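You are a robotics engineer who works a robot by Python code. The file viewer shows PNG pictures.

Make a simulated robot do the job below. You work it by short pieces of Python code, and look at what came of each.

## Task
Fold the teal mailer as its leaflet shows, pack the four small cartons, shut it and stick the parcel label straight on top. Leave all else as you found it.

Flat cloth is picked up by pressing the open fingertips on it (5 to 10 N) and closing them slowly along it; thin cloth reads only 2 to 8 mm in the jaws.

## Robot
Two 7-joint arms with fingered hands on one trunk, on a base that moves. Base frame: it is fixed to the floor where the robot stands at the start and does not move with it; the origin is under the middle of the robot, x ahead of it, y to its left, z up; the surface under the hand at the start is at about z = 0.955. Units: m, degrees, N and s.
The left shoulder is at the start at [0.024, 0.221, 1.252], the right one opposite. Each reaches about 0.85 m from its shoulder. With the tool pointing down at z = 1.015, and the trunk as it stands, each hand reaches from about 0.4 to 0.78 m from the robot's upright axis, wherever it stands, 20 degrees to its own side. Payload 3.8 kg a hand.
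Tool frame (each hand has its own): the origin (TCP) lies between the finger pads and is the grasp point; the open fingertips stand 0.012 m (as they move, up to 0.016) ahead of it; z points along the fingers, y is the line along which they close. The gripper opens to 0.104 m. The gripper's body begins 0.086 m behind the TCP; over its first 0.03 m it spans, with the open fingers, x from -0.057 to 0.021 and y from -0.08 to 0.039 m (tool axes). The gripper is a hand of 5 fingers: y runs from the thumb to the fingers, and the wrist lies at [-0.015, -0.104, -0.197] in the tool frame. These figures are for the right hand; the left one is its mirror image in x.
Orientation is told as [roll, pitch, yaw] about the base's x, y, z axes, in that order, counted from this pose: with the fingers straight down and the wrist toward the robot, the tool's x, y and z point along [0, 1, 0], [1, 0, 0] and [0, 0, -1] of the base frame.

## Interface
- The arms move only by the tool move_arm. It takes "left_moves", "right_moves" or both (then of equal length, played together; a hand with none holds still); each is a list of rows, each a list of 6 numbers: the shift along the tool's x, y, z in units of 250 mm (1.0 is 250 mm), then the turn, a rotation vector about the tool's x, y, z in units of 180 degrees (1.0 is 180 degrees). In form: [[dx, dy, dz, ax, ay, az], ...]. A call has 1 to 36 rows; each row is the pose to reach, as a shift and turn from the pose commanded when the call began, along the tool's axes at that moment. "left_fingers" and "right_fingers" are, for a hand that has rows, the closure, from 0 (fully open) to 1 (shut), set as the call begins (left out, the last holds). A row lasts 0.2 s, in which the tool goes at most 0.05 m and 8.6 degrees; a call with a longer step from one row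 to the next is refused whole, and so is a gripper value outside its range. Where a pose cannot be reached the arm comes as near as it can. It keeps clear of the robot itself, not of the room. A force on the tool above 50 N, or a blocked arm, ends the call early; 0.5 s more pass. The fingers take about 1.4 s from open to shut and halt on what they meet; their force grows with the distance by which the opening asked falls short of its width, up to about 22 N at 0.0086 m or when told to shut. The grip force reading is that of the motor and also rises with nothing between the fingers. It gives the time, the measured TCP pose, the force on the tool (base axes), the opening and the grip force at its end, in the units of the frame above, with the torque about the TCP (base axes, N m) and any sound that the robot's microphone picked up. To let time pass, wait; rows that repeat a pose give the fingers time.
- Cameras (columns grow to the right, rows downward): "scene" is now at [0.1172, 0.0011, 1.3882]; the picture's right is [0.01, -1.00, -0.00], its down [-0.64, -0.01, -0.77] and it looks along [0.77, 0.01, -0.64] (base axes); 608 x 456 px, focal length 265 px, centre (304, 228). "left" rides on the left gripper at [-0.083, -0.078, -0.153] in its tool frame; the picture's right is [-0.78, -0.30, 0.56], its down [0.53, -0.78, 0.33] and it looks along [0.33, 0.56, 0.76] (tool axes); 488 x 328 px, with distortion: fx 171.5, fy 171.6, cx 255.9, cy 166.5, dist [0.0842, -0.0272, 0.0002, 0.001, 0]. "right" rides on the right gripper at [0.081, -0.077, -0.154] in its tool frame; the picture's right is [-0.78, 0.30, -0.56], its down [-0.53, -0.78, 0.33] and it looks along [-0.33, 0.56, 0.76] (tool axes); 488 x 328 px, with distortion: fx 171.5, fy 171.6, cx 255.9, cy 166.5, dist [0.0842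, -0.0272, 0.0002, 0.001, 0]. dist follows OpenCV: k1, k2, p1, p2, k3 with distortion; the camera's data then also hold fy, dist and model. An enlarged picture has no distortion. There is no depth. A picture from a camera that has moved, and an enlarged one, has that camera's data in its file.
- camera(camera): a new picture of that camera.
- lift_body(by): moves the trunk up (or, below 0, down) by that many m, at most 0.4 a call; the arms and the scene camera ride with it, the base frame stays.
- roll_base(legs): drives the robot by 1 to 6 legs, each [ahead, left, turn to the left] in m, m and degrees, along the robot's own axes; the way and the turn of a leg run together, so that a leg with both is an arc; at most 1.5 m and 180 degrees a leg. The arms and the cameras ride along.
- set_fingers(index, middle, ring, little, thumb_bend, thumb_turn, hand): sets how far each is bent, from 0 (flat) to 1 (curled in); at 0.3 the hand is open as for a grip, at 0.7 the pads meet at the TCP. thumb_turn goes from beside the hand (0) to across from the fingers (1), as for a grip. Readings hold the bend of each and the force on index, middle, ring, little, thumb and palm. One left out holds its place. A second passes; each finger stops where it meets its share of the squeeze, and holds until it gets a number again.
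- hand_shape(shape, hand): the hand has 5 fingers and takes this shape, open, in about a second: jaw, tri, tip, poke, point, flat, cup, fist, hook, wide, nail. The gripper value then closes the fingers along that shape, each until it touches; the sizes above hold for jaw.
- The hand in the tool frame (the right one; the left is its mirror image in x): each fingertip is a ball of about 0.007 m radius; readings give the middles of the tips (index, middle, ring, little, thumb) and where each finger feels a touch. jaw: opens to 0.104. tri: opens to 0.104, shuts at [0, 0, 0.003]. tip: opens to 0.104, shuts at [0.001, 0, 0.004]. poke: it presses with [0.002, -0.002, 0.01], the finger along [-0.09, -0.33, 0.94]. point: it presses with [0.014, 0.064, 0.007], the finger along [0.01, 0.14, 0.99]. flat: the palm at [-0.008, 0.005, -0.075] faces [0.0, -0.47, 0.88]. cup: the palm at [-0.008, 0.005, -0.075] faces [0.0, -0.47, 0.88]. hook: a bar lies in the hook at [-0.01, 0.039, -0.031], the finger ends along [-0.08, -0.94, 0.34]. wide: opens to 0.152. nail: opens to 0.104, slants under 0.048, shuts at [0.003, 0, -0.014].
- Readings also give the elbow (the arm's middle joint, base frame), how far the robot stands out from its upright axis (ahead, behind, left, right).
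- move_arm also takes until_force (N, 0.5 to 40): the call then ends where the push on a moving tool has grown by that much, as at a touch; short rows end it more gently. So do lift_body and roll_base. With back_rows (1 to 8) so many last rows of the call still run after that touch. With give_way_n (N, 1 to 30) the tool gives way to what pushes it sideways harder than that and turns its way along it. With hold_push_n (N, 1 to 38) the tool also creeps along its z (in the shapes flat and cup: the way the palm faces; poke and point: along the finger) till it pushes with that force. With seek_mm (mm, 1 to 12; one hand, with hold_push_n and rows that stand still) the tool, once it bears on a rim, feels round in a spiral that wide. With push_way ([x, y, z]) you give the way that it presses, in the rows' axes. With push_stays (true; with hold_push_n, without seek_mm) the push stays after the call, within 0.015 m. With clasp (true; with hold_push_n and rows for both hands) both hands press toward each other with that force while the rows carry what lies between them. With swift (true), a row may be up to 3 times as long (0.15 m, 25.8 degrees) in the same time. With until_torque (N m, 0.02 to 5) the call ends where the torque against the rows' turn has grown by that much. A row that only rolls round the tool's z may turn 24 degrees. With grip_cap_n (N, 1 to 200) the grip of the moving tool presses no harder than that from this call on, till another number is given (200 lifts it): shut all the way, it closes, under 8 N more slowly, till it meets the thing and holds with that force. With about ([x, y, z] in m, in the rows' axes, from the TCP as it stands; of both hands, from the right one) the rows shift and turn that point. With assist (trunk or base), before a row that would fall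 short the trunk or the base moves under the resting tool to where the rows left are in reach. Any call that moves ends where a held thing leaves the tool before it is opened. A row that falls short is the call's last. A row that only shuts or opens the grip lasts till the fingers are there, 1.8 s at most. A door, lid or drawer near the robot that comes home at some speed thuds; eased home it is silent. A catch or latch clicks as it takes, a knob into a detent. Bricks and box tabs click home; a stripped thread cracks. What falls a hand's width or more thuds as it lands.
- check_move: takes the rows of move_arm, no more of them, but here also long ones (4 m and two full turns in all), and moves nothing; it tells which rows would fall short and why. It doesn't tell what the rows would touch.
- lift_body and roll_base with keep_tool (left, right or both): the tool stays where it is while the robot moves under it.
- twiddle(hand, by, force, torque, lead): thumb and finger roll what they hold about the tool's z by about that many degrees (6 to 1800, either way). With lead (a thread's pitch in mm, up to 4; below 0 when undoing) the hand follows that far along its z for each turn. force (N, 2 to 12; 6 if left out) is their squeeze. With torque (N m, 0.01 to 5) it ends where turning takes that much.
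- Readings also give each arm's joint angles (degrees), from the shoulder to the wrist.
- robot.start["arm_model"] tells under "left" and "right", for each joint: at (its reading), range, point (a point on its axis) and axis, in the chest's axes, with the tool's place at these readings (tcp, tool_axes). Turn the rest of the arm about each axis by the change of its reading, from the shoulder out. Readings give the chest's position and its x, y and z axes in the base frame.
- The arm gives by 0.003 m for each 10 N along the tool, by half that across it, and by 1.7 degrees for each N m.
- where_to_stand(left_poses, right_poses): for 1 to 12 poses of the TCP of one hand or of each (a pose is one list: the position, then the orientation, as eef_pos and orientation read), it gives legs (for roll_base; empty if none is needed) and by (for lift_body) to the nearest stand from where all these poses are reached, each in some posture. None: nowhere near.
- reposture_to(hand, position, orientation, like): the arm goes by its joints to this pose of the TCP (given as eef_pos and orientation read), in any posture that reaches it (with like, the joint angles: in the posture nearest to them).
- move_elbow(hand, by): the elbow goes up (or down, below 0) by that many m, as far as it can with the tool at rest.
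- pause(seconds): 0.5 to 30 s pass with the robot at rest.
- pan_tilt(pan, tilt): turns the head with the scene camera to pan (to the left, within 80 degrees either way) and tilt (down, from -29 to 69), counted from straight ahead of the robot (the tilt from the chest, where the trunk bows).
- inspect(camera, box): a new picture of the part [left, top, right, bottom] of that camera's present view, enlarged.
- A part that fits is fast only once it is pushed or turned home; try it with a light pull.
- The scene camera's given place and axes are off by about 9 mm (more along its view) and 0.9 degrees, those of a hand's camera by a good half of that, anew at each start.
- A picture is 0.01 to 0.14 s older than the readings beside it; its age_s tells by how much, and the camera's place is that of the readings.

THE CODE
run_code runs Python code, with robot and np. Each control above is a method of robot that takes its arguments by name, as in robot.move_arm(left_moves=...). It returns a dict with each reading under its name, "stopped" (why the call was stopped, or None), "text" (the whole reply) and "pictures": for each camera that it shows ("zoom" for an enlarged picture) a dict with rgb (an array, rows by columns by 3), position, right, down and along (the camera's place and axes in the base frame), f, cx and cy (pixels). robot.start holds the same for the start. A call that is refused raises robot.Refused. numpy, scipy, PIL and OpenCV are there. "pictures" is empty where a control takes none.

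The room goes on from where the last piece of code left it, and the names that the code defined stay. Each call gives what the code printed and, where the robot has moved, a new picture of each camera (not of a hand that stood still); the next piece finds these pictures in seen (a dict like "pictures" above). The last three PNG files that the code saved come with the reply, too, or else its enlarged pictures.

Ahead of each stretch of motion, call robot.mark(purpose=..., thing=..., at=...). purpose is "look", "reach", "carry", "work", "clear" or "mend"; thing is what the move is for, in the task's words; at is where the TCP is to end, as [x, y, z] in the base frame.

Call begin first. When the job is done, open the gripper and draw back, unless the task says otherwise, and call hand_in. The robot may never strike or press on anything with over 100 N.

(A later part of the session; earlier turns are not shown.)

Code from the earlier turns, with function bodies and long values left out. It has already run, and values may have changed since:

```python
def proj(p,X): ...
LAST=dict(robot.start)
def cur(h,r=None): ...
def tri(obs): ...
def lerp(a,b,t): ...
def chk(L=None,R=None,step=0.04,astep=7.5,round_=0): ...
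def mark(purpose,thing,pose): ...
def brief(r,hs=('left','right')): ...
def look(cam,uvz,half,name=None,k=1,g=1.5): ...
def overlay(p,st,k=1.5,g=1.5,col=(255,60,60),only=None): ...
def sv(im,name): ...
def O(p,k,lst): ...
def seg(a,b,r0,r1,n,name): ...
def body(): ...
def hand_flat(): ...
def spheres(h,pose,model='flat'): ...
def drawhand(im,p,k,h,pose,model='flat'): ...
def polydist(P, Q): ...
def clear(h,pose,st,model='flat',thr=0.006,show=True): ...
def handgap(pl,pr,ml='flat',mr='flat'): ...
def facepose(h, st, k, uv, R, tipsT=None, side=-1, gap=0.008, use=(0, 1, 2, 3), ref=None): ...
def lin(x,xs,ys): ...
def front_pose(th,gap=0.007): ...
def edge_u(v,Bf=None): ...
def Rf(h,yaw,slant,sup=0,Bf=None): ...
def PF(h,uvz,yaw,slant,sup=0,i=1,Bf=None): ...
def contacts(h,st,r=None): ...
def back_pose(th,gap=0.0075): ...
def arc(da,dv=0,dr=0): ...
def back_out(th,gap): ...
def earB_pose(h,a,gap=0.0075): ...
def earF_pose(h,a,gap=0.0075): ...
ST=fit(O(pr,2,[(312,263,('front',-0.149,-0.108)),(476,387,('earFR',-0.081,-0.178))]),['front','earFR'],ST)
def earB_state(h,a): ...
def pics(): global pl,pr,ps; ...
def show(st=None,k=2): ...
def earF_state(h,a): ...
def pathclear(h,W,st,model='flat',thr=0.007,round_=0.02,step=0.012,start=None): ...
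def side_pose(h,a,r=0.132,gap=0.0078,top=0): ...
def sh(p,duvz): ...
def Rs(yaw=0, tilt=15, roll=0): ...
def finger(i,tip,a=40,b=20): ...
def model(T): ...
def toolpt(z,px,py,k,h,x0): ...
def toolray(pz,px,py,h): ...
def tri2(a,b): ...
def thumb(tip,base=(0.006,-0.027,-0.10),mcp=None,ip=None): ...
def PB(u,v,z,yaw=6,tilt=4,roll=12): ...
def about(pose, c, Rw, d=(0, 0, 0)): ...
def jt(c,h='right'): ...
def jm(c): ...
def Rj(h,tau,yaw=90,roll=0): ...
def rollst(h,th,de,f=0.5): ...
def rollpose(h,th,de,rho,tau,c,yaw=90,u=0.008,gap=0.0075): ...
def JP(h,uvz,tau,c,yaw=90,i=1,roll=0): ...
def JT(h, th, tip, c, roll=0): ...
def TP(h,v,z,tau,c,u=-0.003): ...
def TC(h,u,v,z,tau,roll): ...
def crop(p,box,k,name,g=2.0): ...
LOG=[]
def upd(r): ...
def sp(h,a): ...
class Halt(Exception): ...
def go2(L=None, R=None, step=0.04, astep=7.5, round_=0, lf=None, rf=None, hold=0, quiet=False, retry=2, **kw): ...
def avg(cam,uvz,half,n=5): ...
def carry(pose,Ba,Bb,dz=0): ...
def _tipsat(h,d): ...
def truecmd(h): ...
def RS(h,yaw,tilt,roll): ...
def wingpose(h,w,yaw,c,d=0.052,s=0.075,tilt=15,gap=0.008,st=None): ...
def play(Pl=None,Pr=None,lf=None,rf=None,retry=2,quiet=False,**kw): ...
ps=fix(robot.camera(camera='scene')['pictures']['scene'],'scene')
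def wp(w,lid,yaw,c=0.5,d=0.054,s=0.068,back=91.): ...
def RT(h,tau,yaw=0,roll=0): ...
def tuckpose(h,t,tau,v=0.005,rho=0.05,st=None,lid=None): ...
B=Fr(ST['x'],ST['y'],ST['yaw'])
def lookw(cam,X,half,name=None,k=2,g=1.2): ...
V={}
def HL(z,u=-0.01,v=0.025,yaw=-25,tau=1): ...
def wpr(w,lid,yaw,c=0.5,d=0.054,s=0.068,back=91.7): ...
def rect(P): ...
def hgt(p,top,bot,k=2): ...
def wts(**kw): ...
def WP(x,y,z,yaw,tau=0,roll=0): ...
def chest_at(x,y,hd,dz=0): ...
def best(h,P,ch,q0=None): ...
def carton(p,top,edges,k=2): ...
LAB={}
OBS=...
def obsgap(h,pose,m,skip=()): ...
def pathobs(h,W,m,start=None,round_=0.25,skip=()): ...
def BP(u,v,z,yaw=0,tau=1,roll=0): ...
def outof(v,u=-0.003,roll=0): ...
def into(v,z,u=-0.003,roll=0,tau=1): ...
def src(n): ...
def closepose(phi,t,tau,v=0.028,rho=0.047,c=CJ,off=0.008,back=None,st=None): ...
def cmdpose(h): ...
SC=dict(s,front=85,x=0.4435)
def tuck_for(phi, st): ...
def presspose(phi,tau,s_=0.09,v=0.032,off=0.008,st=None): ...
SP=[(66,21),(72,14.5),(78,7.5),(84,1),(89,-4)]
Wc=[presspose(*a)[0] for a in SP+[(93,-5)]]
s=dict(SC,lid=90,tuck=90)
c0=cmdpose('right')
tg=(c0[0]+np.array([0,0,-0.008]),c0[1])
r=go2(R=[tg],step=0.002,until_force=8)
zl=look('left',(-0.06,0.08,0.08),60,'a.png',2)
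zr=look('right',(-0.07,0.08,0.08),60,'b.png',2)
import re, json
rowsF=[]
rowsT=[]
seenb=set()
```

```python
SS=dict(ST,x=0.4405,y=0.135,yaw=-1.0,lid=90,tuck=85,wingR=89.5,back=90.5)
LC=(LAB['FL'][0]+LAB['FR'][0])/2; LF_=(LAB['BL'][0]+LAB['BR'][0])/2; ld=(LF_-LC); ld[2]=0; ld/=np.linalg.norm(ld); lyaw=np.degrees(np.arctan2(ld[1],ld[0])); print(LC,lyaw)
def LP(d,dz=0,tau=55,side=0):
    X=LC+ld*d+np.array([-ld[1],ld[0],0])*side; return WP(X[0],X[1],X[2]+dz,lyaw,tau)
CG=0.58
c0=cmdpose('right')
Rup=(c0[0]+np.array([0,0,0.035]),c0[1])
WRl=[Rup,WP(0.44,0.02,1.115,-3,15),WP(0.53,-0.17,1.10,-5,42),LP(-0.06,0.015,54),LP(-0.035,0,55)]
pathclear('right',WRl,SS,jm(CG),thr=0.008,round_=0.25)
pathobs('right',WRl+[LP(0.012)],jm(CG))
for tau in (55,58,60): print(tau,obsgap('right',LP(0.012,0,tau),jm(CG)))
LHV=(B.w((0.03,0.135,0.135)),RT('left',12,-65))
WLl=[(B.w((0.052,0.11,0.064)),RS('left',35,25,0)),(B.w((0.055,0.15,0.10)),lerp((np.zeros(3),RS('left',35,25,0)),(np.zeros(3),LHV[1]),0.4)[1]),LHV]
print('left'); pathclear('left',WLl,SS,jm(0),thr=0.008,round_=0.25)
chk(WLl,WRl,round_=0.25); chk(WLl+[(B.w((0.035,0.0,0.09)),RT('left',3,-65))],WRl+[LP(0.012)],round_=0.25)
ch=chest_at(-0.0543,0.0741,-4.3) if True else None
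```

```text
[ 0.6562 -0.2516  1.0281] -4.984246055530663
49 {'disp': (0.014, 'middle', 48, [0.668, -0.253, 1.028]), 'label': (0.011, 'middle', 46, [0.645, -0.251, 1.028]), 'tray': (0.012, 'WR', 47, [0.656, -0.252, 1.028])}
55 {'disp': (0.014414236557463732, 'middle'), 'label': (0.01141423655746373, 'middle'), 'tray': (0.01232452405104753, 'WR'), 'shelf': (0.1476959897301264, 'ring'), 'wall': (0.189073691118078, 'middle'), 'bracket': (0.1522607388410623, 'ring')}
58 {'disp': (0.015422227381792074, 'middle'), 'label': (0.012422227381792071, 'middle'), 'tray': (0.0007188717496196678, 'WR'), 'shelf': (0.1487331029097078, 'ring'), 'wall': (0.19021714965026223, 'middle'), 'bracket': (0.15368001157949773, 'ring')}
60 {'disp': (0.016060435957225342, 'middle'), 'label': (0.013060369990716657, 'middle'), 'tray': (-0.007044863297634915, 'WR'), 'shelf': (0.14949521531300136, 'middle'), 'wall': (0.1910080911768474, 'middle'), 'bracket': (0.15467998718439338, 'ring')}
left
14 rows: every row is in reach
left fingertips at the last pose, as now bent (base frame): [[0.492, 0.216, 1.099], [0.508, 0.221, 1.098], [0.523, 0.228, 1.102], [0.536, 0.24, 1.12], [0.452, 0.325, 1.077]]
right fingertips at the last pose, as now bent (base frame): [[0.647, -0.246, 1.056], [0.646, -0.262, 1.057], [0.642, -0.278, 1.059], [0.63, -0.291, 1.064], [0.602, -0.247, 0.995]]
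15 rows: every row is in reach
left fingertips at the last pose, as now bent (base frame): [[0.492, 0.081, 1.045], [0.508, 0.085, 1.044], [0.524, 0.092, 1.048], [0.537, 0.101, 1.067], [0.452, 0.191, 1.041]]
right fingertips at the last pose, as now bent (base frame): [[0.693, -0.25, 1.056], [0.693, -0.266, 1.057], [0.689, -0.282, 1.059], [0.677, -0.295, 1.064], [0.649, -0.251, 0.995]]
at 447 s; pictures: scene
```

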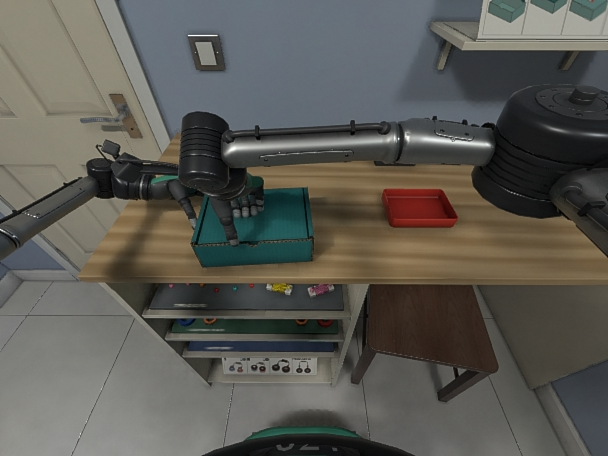

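```python
mark('clear','lid',Rup)
r=go2(R=[Rup],step=0.02)
pics()
zl=look('left',(-0.05,0.06,0.08),80,'a.png',2); zr=look('right',(-0.04,0.02,0.08),120,'b.png',2); zs=look('scene',(-0.0,-0.0,0.07),75,'c.png',1.6)
```

```text
right t 448.4 box [-0.0503  0.0264  0.1229] ori [0.0, 4.9, -2.2] F [ 0.  -0.1 -0.4] ff [0.0, 0.0, 0.0, 0.1, 0.0, 0.1] op 0.0613 q [96.5, 6.3, -90.2, 94.8, 62.1, -88.1, 87.1]
at 448 s; pictures: scene, right, a.png, b.png, c.png
```

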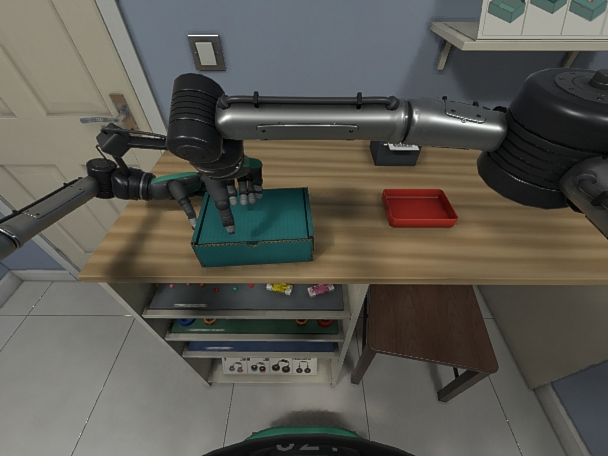

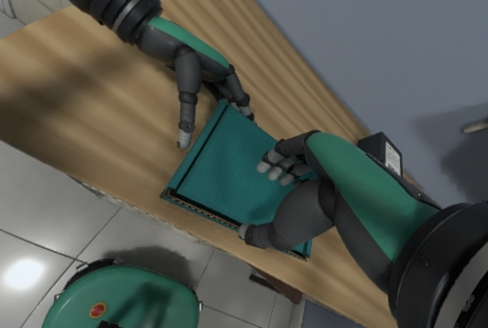

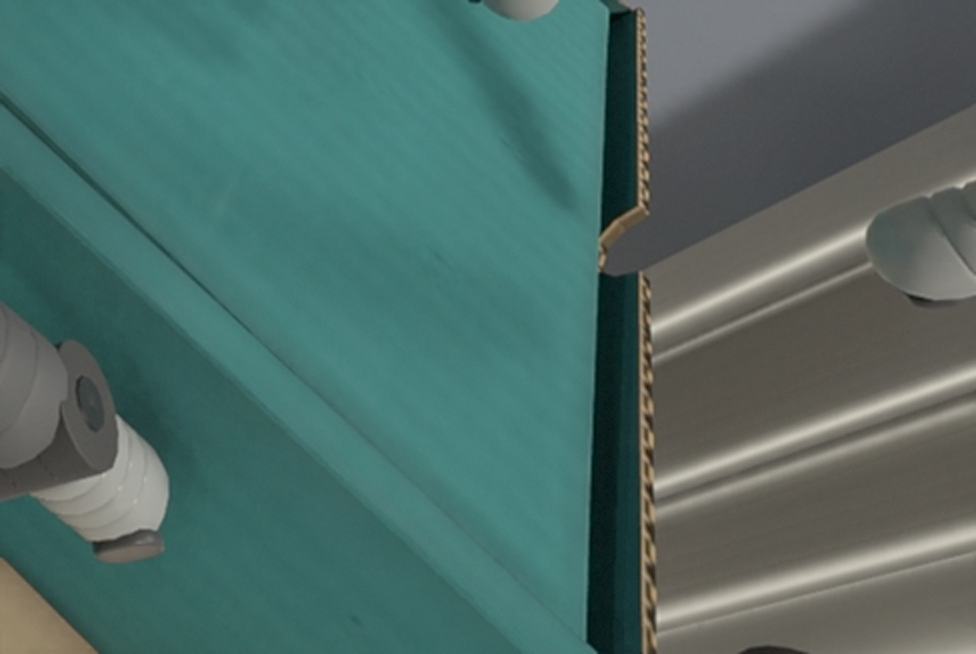

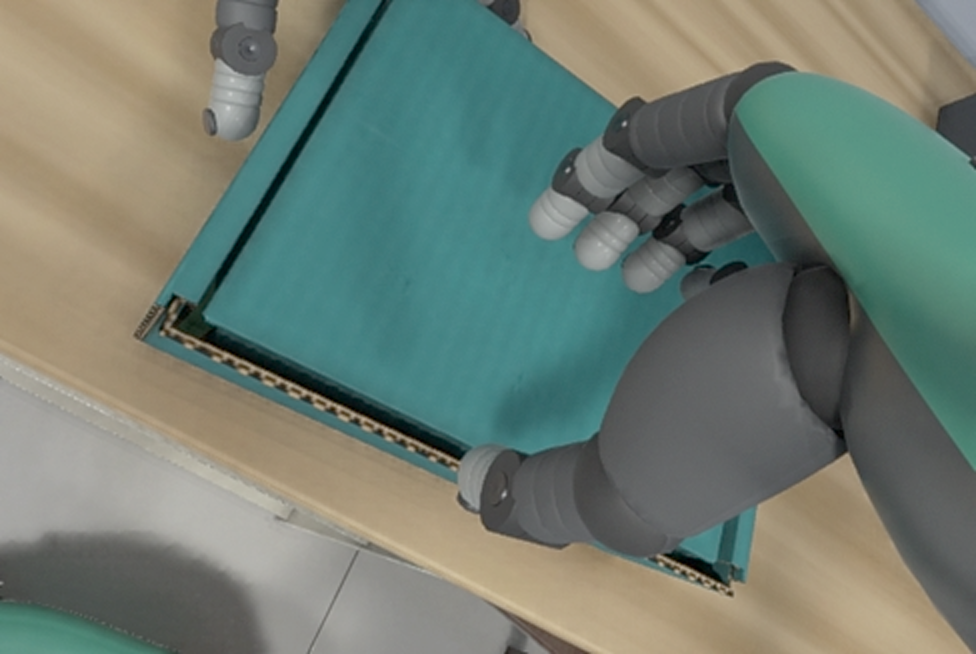

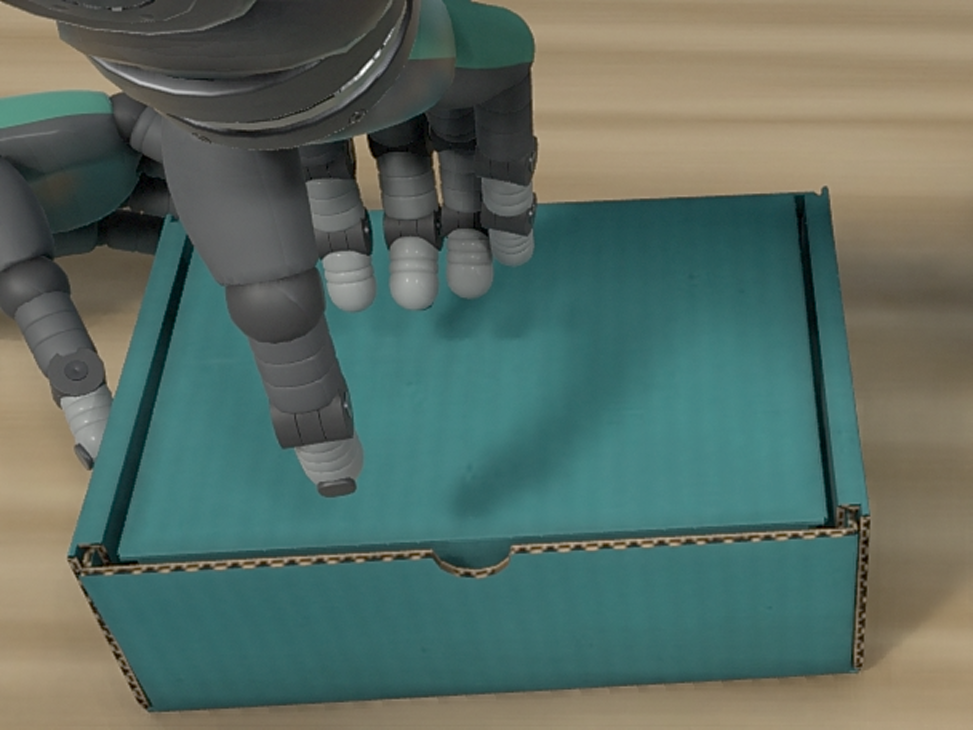

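```python
V['shut']=(zl,zr,zs)
WRl2=WRl[1:]
mark('reach','parcel label',WRl2[-1])
r=go2(WLl,WRl2,step=0.035,round_=0.25,rf=CG,hold=1)
pics()
zr=lookw('right',(0.69,-0.255,1.028),100,'a.png'); zs=lookw('scene',(0.68,-0.255,1.02),50,'b.png'); zl=look('left',(0,0,0.075),150,'c.png',2)
```

```text
left t 452.1 box [0.0294 0.1356 0.1357] ori [0.2, -11.9, -67.0] F [-0.4  0.4 -1.4] ff [0.0, 0.0, 0.0, 0.0, 0.0, 0.1] op 0.0989 q [70.7, 67.1, -62.8, 94.8, 114.5, -59.6, -44.6]
right t 452.1 box [ 0.194  -0.3806  0.0744] ori [-0.2, -54.9, -4.6] F [ 0.4 -0.7  0.2] ff [0.1, 0.0, 0.0, 0.0, 0.1, 0.0] op 0.0435 q [77.8, 51.6, -103.4, 83.7, -40.4, -43.9, 131.0]
at 452 s; pictures: scene, right, left, a.png, b.png, c.png
```

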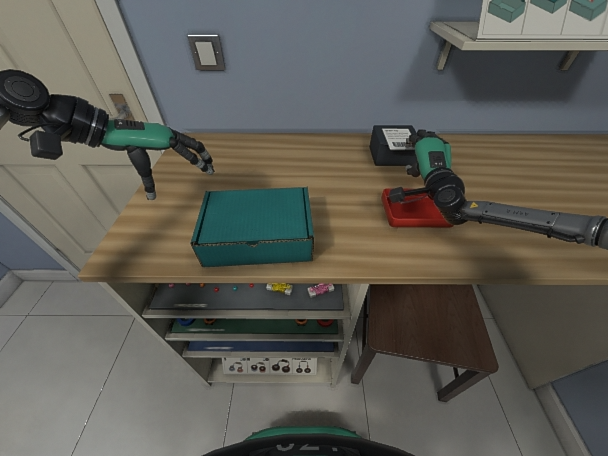

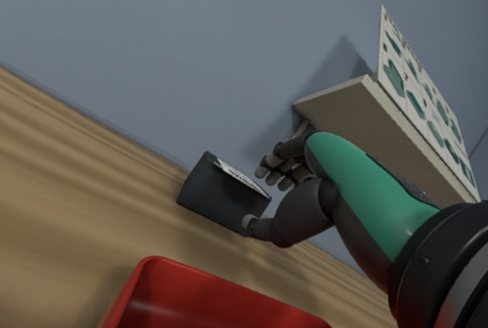

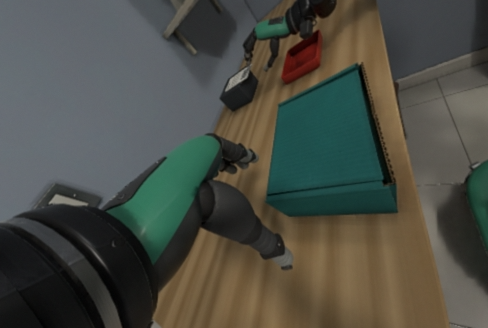

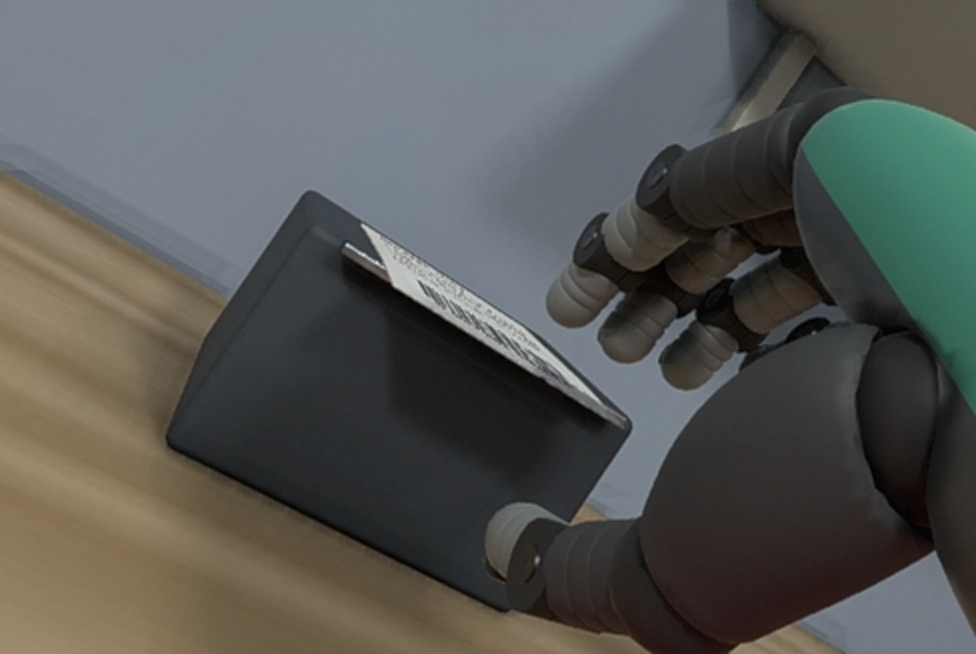

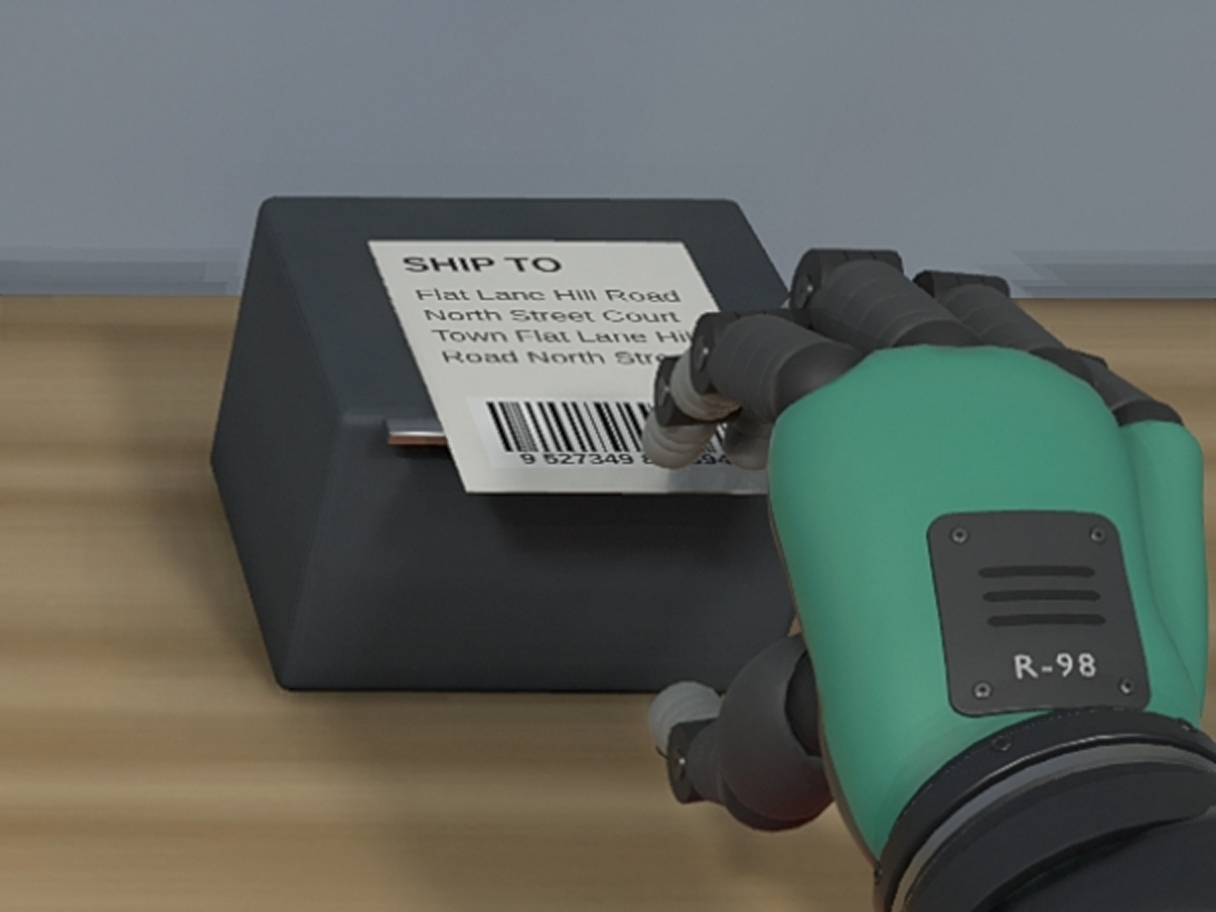

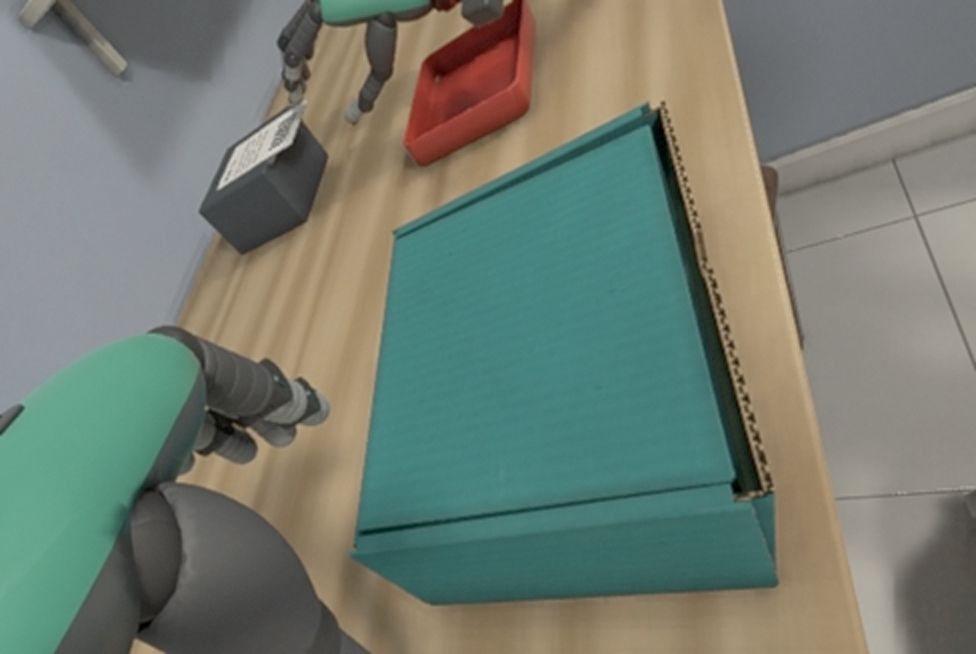

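```python
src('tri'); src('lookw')
zr=lookw('right',(0.67,-0.25,1.028),45,'a.png'); zl=lookw('left',(0.68,-0.255,1.025),41,'b.png'); zs=lookw('scene',(0.68,-0.255,1.02),50)
for k_,(X,_) in LAB.items(): print(k_,[np.round(np.array(proj(p_,X))*2,1) for p_ in (zr,zl,zs)])
print(zr['rgb'].shape,zl['rgb'].shape,zs['rgb'].shape)
```

```text
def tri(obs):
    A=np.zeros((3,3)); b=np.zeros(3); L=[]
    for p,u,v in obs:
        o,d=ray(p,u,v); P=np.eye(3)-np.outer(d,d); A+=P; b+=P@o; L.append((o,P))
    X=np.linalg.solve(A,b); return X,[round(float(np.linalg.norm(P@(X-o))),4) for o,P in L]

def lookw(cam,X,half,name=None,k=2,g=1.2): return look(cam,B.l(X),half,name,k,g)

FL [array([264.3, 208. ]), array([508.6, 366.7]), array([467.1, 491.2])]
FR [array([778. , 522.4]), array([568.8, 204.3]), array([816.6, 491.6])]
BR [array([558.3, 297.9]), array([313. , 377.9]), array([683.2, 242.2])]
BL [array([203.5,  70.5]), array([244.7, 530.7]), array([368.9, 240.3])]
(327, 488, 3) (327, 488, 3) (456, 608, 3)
at 452 s; pictures: a.png, b.png
```

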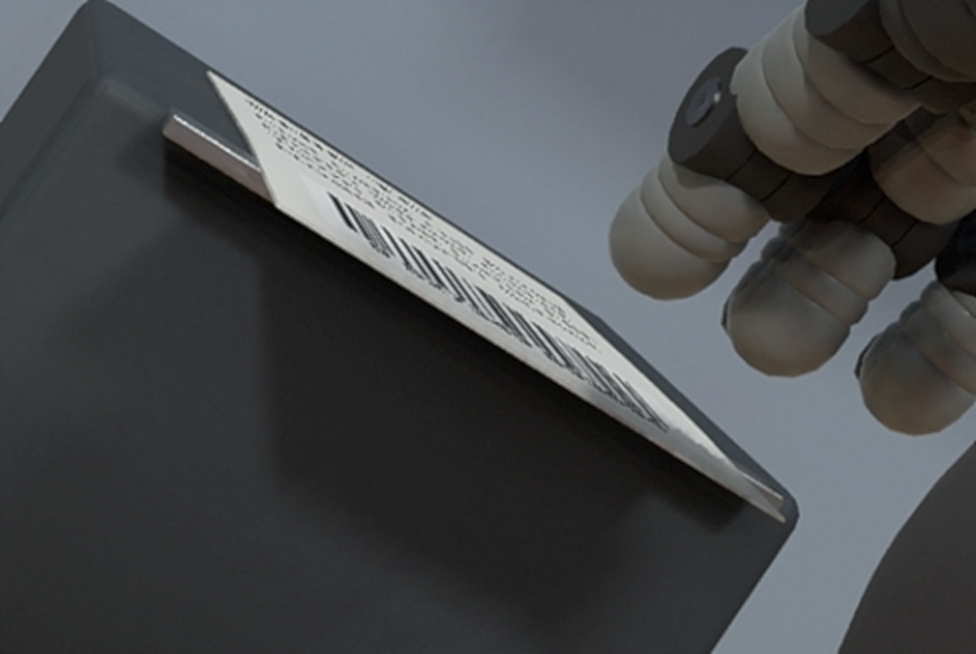

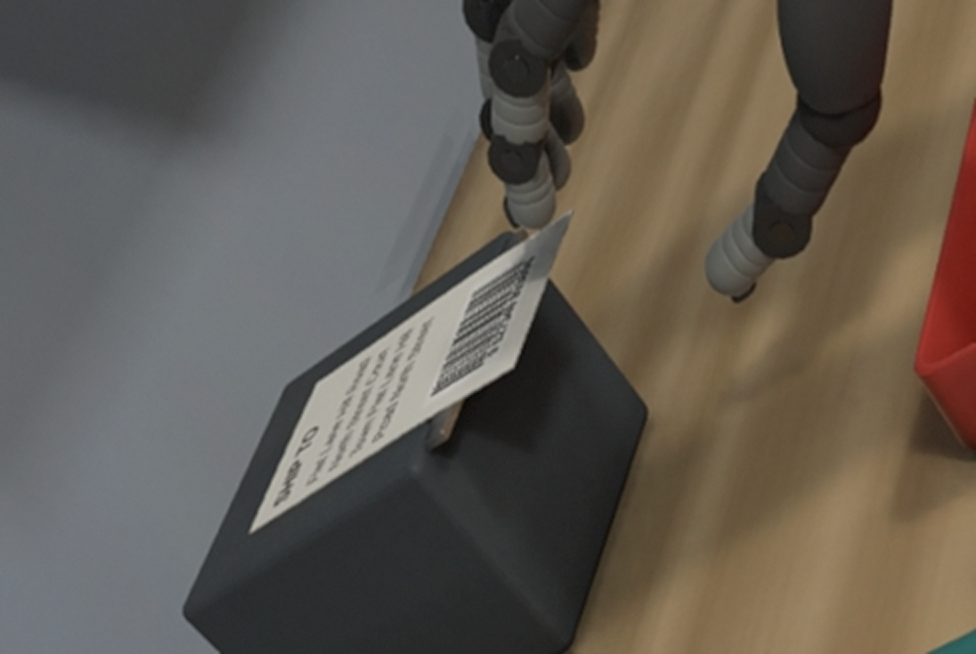

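```python
FLn=tri([(zr,277/2,208/2),(zl,513/2,369/2),(zs,467/2,491/2)]); FRn=tri([(zr,784/2,521/2),(zl,572/2,212/2)])
BLn=tri([(zr,207/2,71/2),(zl,250/2,532/2),(zs,369/2,240/2)])
PE=tri([(zr,172/2,117/2),(zl,444/2,443/2),(zs,388/2,433/2)])
print(FLn,FRn,BLn,PE)
print('peel edge depth from label edge',(PE[0]-FLn[0])@ld)
p,R=cur('right'); print(p,[ (p+R@np.array(t_)).round(4) for t_ in LAST['right_fingertips']])
print(tri([(zr,667/2,240/2),(zl,530/2,205/2)]), tri([(zl,732/2,270/2),(zs,682/2,716/2)]))
```

```text
(array([ 0.6598, -0.2141,  1.0275]), [0.0012, 0.0012, 0.0006]) (array([ 0.6524, -0.2895,  1.0278]), [0.0015, 0.0015]) (array([ 0.7722, -0.2236,  1.0291]), [0.0006, 0.0011, 0.0007]) (array([ 0.6862, -0.2041,  1.0266]), [0.0019, 0.0025, 0.0009])
peel edge depth from label edge 0.025506578535024683
[ 0.6197 -0.2509  1.0294] [array([ 0.6392, -0.2461,  1.0511]), array([ 0.6386, -0.2632,  1.0508]), array([ 0.6337, -0.2803,  1.0538]), array([ 0.6248, -0.2951,  1.0632]), array([ 0.6053, -0.2499,  1.0038])]
(array([ 0.6421, -0.2485,  1.0491]), [0.0012, 0.0012]) (array([ 0.607 , -0.2508,  1.0015]), [0.0013, 0.0013])
at 452 s; pictures: none, as the robot has not moved
```

```python
GL=WP(0.6674,-0.2521,1.0351,-5.3,56.5)
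print(obsgap('right',GL,jm(CG)))
mark('reach','parcel label',GL)
r=go2(R=[GL],step=0.016)
assert np.linalg.norm(LAST['right_wrist_force'])<2.5 and max(LAST['right_finger forces'])<0.6
r=go2(R=[GL],rf=1,hold=5,grip_cap_n=7)
print(LAST['right_fingertips'],LAST['right_grip_force'],LAST.get('heard'))
zr=lookw('right',(0.68,-0.25,1.03),80,'a.png'); zl=lookw('left',(0.68,-0.255,1.025),41,'b.png'); zs=lookw('scene',(0.68,-0.255,1.02),50,'c.png',1.6)
```

```text
{'disp': (0.021941519167168765, 'middle'), 'label': (0.008171515218554741, 'thumb'), 'tray': (0.013545041961863097, 'WR'), 'shelf': (0.14172815204717717, 'ring'), 'wall': (0.1905374597391519, 'middle'), 'bracket': (0.15042531800315181, 'ring')}
right t 453.1 box [ 0.2398 -0.3819  0.0804] ori [0.1, -56.5, -5.3] F [-0.4 -0.1 -0.3] ff [0.0, 0.0, 0.0, 0.0, 0.1, 0.0] op 0.0435 q [76.7, 43.5, -100.6, 69.9, -43.6, -39.6, 135.3]
right t 456.1 box [ 0.2408 -0.3801  0.0833] ori [-0.1, -56.7, -5.2] F [0.2 0.5 3.5] ff [4.2, 0.9, 2.5, 0.0, 4.8, 0.0] op 0.0006 q [76.7, 43.2, -100.5, 69.6, -43.9, -39.6, 135.4]
   touch [[0.0057, -0.0008, 0.0063], [-0.0113, -0.0008, 0.0067], [-0.0279, -0.0025, 0.0027], None, [0.0017, -0.0073, -0.006]]
[[0.0055, 0.0027, 0.0045], [-0.0109, 0.0034, 0.0028], [-0.0277, 0.0015, 0.0006], [-0.042, 0.0011, -0.0128], [0.0004, -0.01, 0.0022]] 7.2 None
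at 456 s; pictures: scene, right, a.png, b.png, c.png
```

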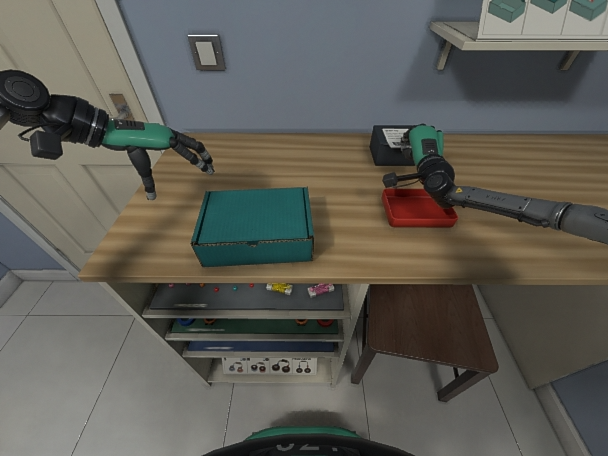

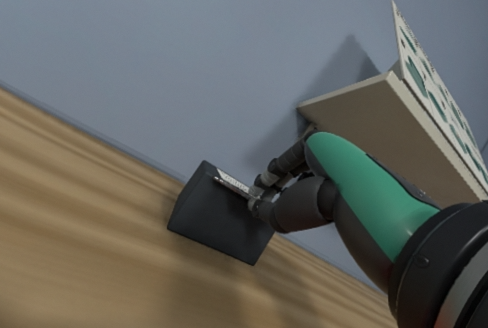

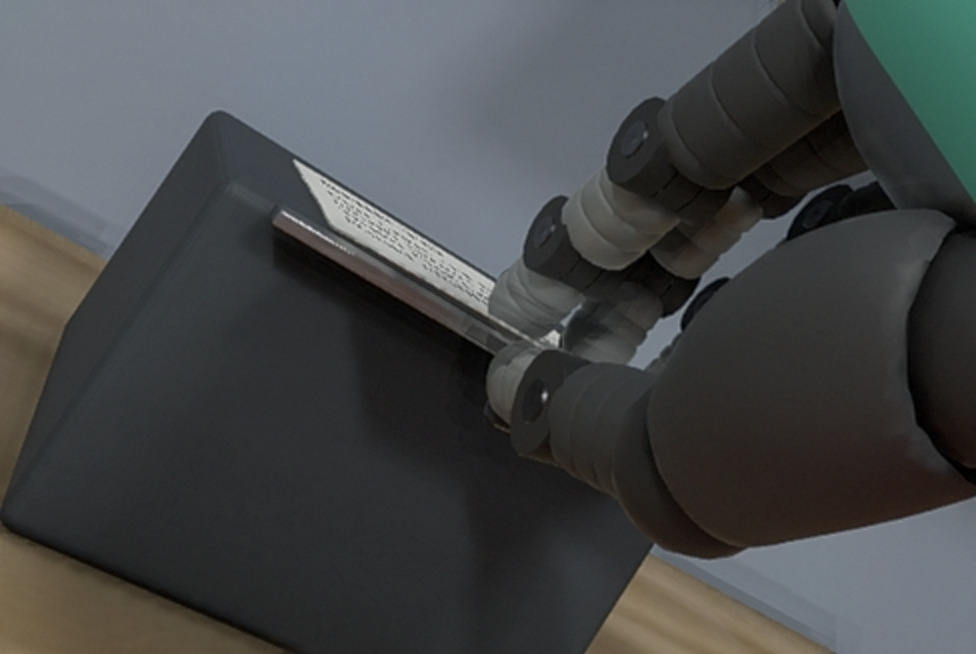

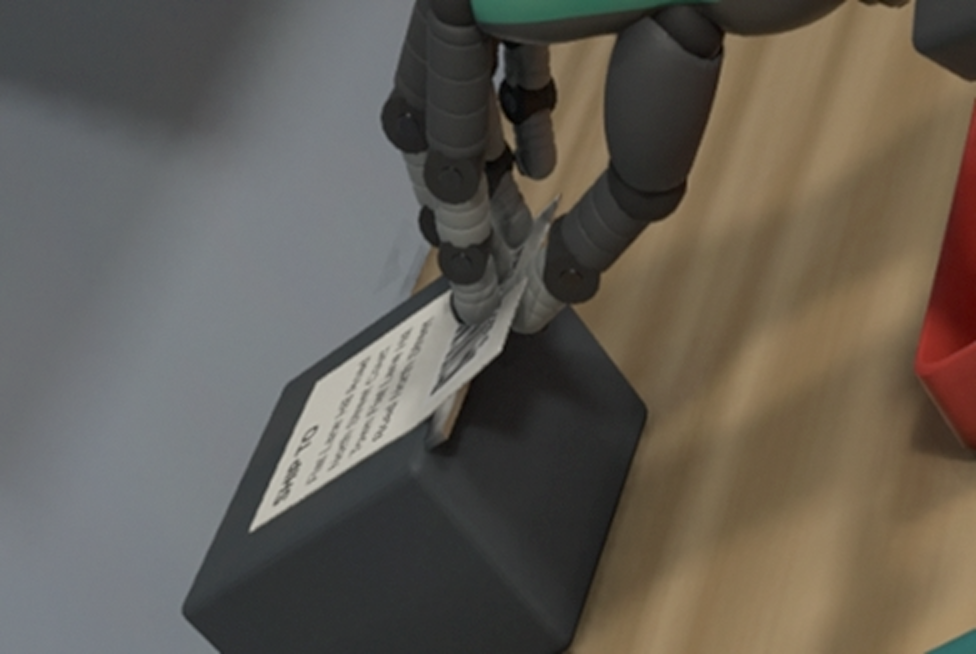

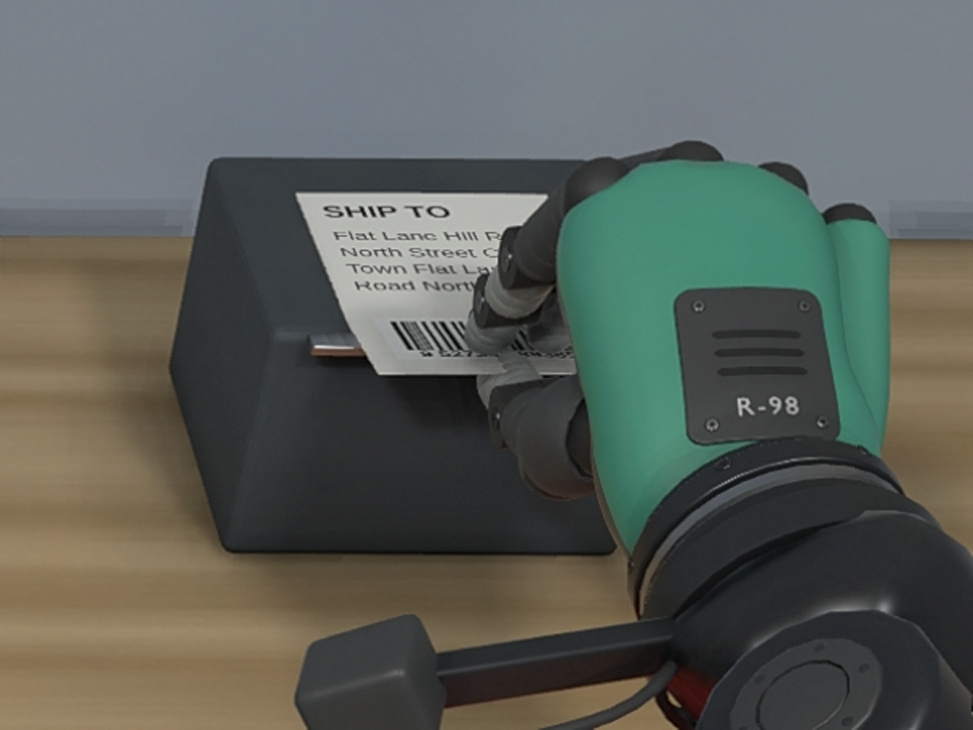

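```python
c0=cmdpose('right'); print(c0[0])
def GLp(d,dz,tau=56.5): 
    X=c0[0]+ld*d; return WP(X[0],X[1],X[2]+dz,-5.3,tau)
Wp=[GLp(0.004,0.02),GLp(0.012,0.05,58),GLp(0.012,0.075,60)]
mark('work','parcel label',Wp[-1])
r=go2(R=Wp,step=0.008,round_=0.25,until_force=8,retry=0)
print(r.get('stopped'),r.get('heard'))
zr=lookw('right',(0.71,-0.25,1.07),110,'a.png'); zl=lookw('left',(0.71,-0.255,1.05),45,'b.png'); zs=lookw('scene',(0.68,-0.255,1.05),50,'c.png',1.6)
```

```text
[ 0.6674 -0.2523  1.0358]
right t 459.7 box [ 0.254  -0.3813  0.1552] ori [0.1, -59.8, -5.4] F [-0.2 -0.5  0.1] ff [3.5, 2.0, 0.1, 0.0, 5.3, 0.0] op 0.0001 q [83.4, 45.2, -100.4, 73.0, -38.8, -38.3, 130.6]
   touch [[0.0059, -0.0028, 0.003], [-0.0105, -0.0019, 0.0031], None, None, [-0.0004, -0.0025, 0.0031]]
None None
at 460 s; pictures: scene, right, a.png, b.png, c.png
```

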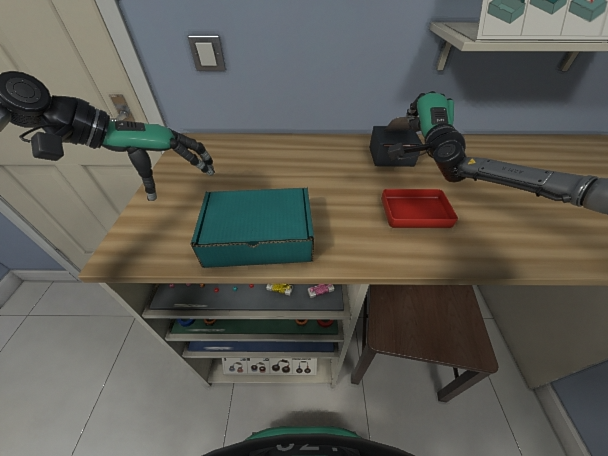

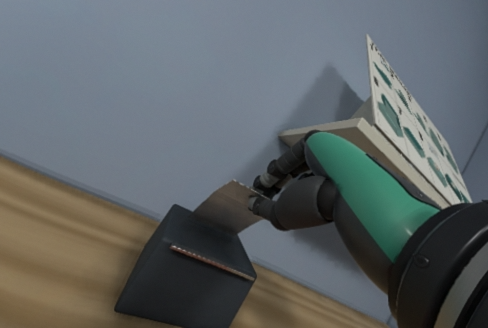

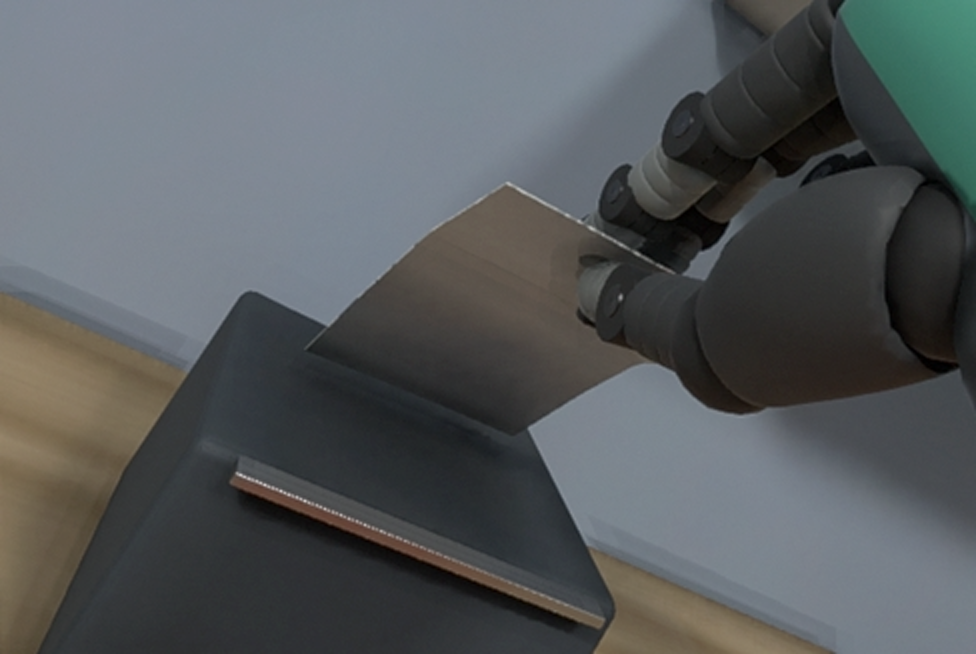

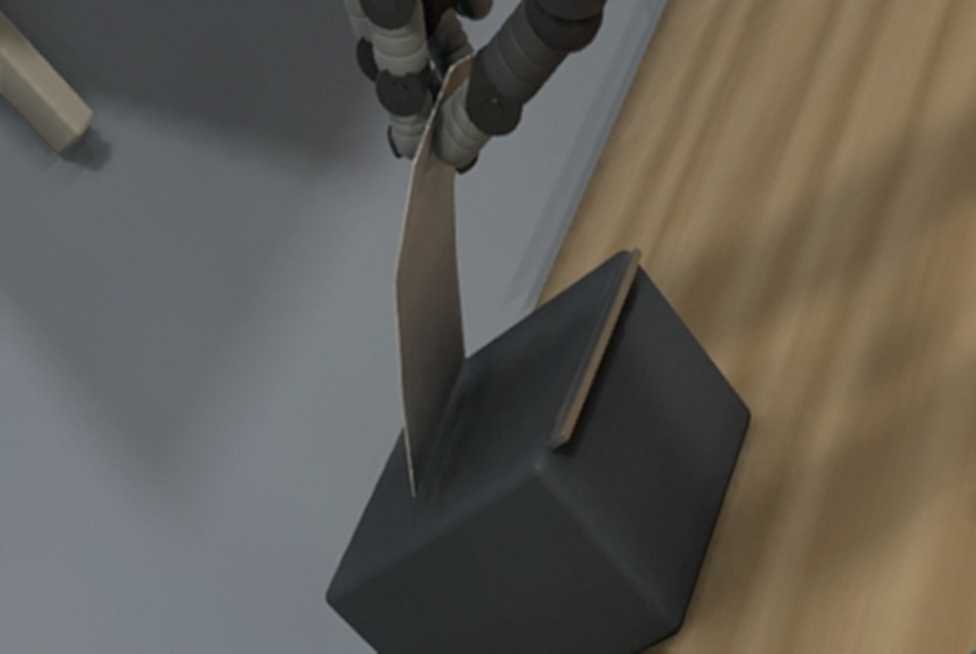

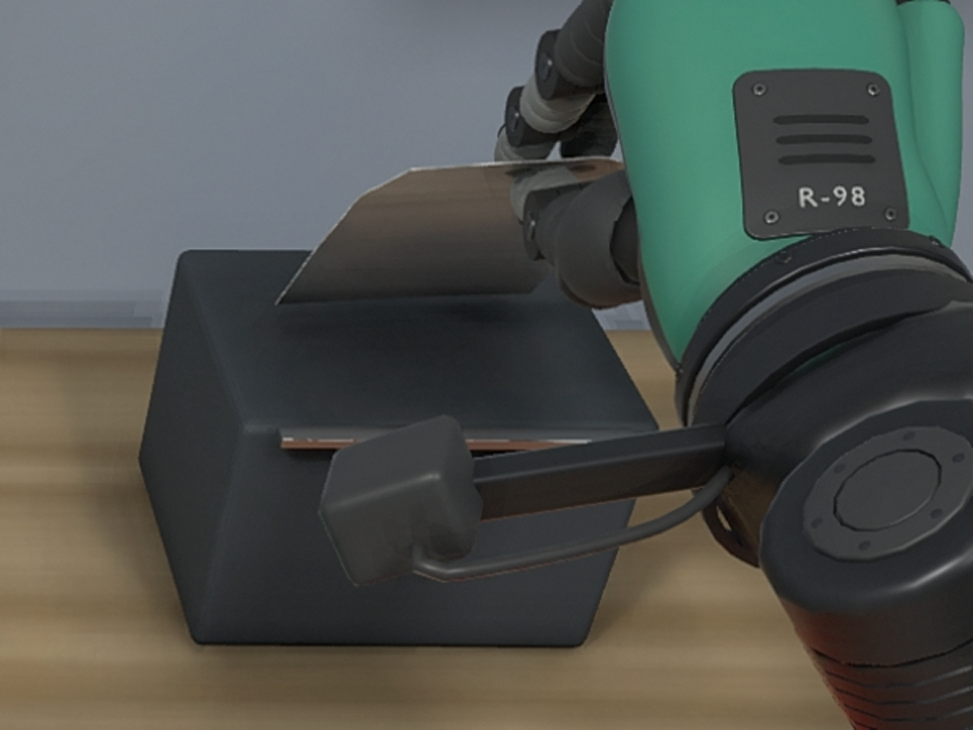

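```python
pt={}
pt['NL']=tri([(zr,507/2,183/2),(zl,414/2,165/2),(zs,412/1.6,168/1.6)])
pt['KL']=tri([(zr,418/2,243/2),(zl,396/2,270/2),(zs,362/1.6,195/1.6)])
pt['FL']=tri([(zr,305/2,349/2),(zl,414/2,496/2),(zs,277/1.6,304/1.6)])
pt['FR']=tri([(zr,514/2,434/2),(zl,465/2,360/2),(zs,532/1.6,293/1.6)])
p,R=cur('right'); print(p)
for k_,(X,e_) in pt.items(): print(k_,X.round(4),e_,'tool',((X-p)@R).round(4))
print(np.linalg.norm(pt['FL'][0]-pt['FR'][0]),np.linalg.norm(pt['NL'][0]-pt['KL'][0]),np.linalg.norm(pt['KL'][0]-pt['FL'][0]))
d_=pt['FL'][0]-pt['FR'][0]; print('far edge yaw',np.degrees(np.arctan2(-d_[0],d_[1])),'roll',np.degrees(np.arcsin(d_[2]/np.linalg.norm(d_))))
zsb=look('scene',(0,0,0.07),70,'a.png',2); zlb=look('left',(0,0,0.075),125,'b.png',2.4)
```

```text
[ 0.6796 -0.2538  1.1102]
NL [ 0.6734 -0.2165  1.1099] [0.0009, 0.0005, 0.0008] tool [ 0.0366 -0.0051 -0.0081]
KL [ 0.7014 -0.2171  1.0887] [0.0032, 0.0022, 0.0015] tool [ 0.0386 -0.0094  0.0267]
FL [ 0.7558 -0.2224  1.032 ] [0.0007, 0.0001, 0.0008] tool [ 0.0383 -0.0309  0.1024]
FR [ 0.7529 -0.2989  1.034 ] [0.0014, 0.0008, 0.0006] tool [-0.0382 -0.0271  0.105 ]
0.07665960020863745 0.0350762324616386 0.07879239850168886
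far edge yaw -2.204831170165512 roll -1.4687033779236598
at 460 s; pictures: a.png, b.png
```

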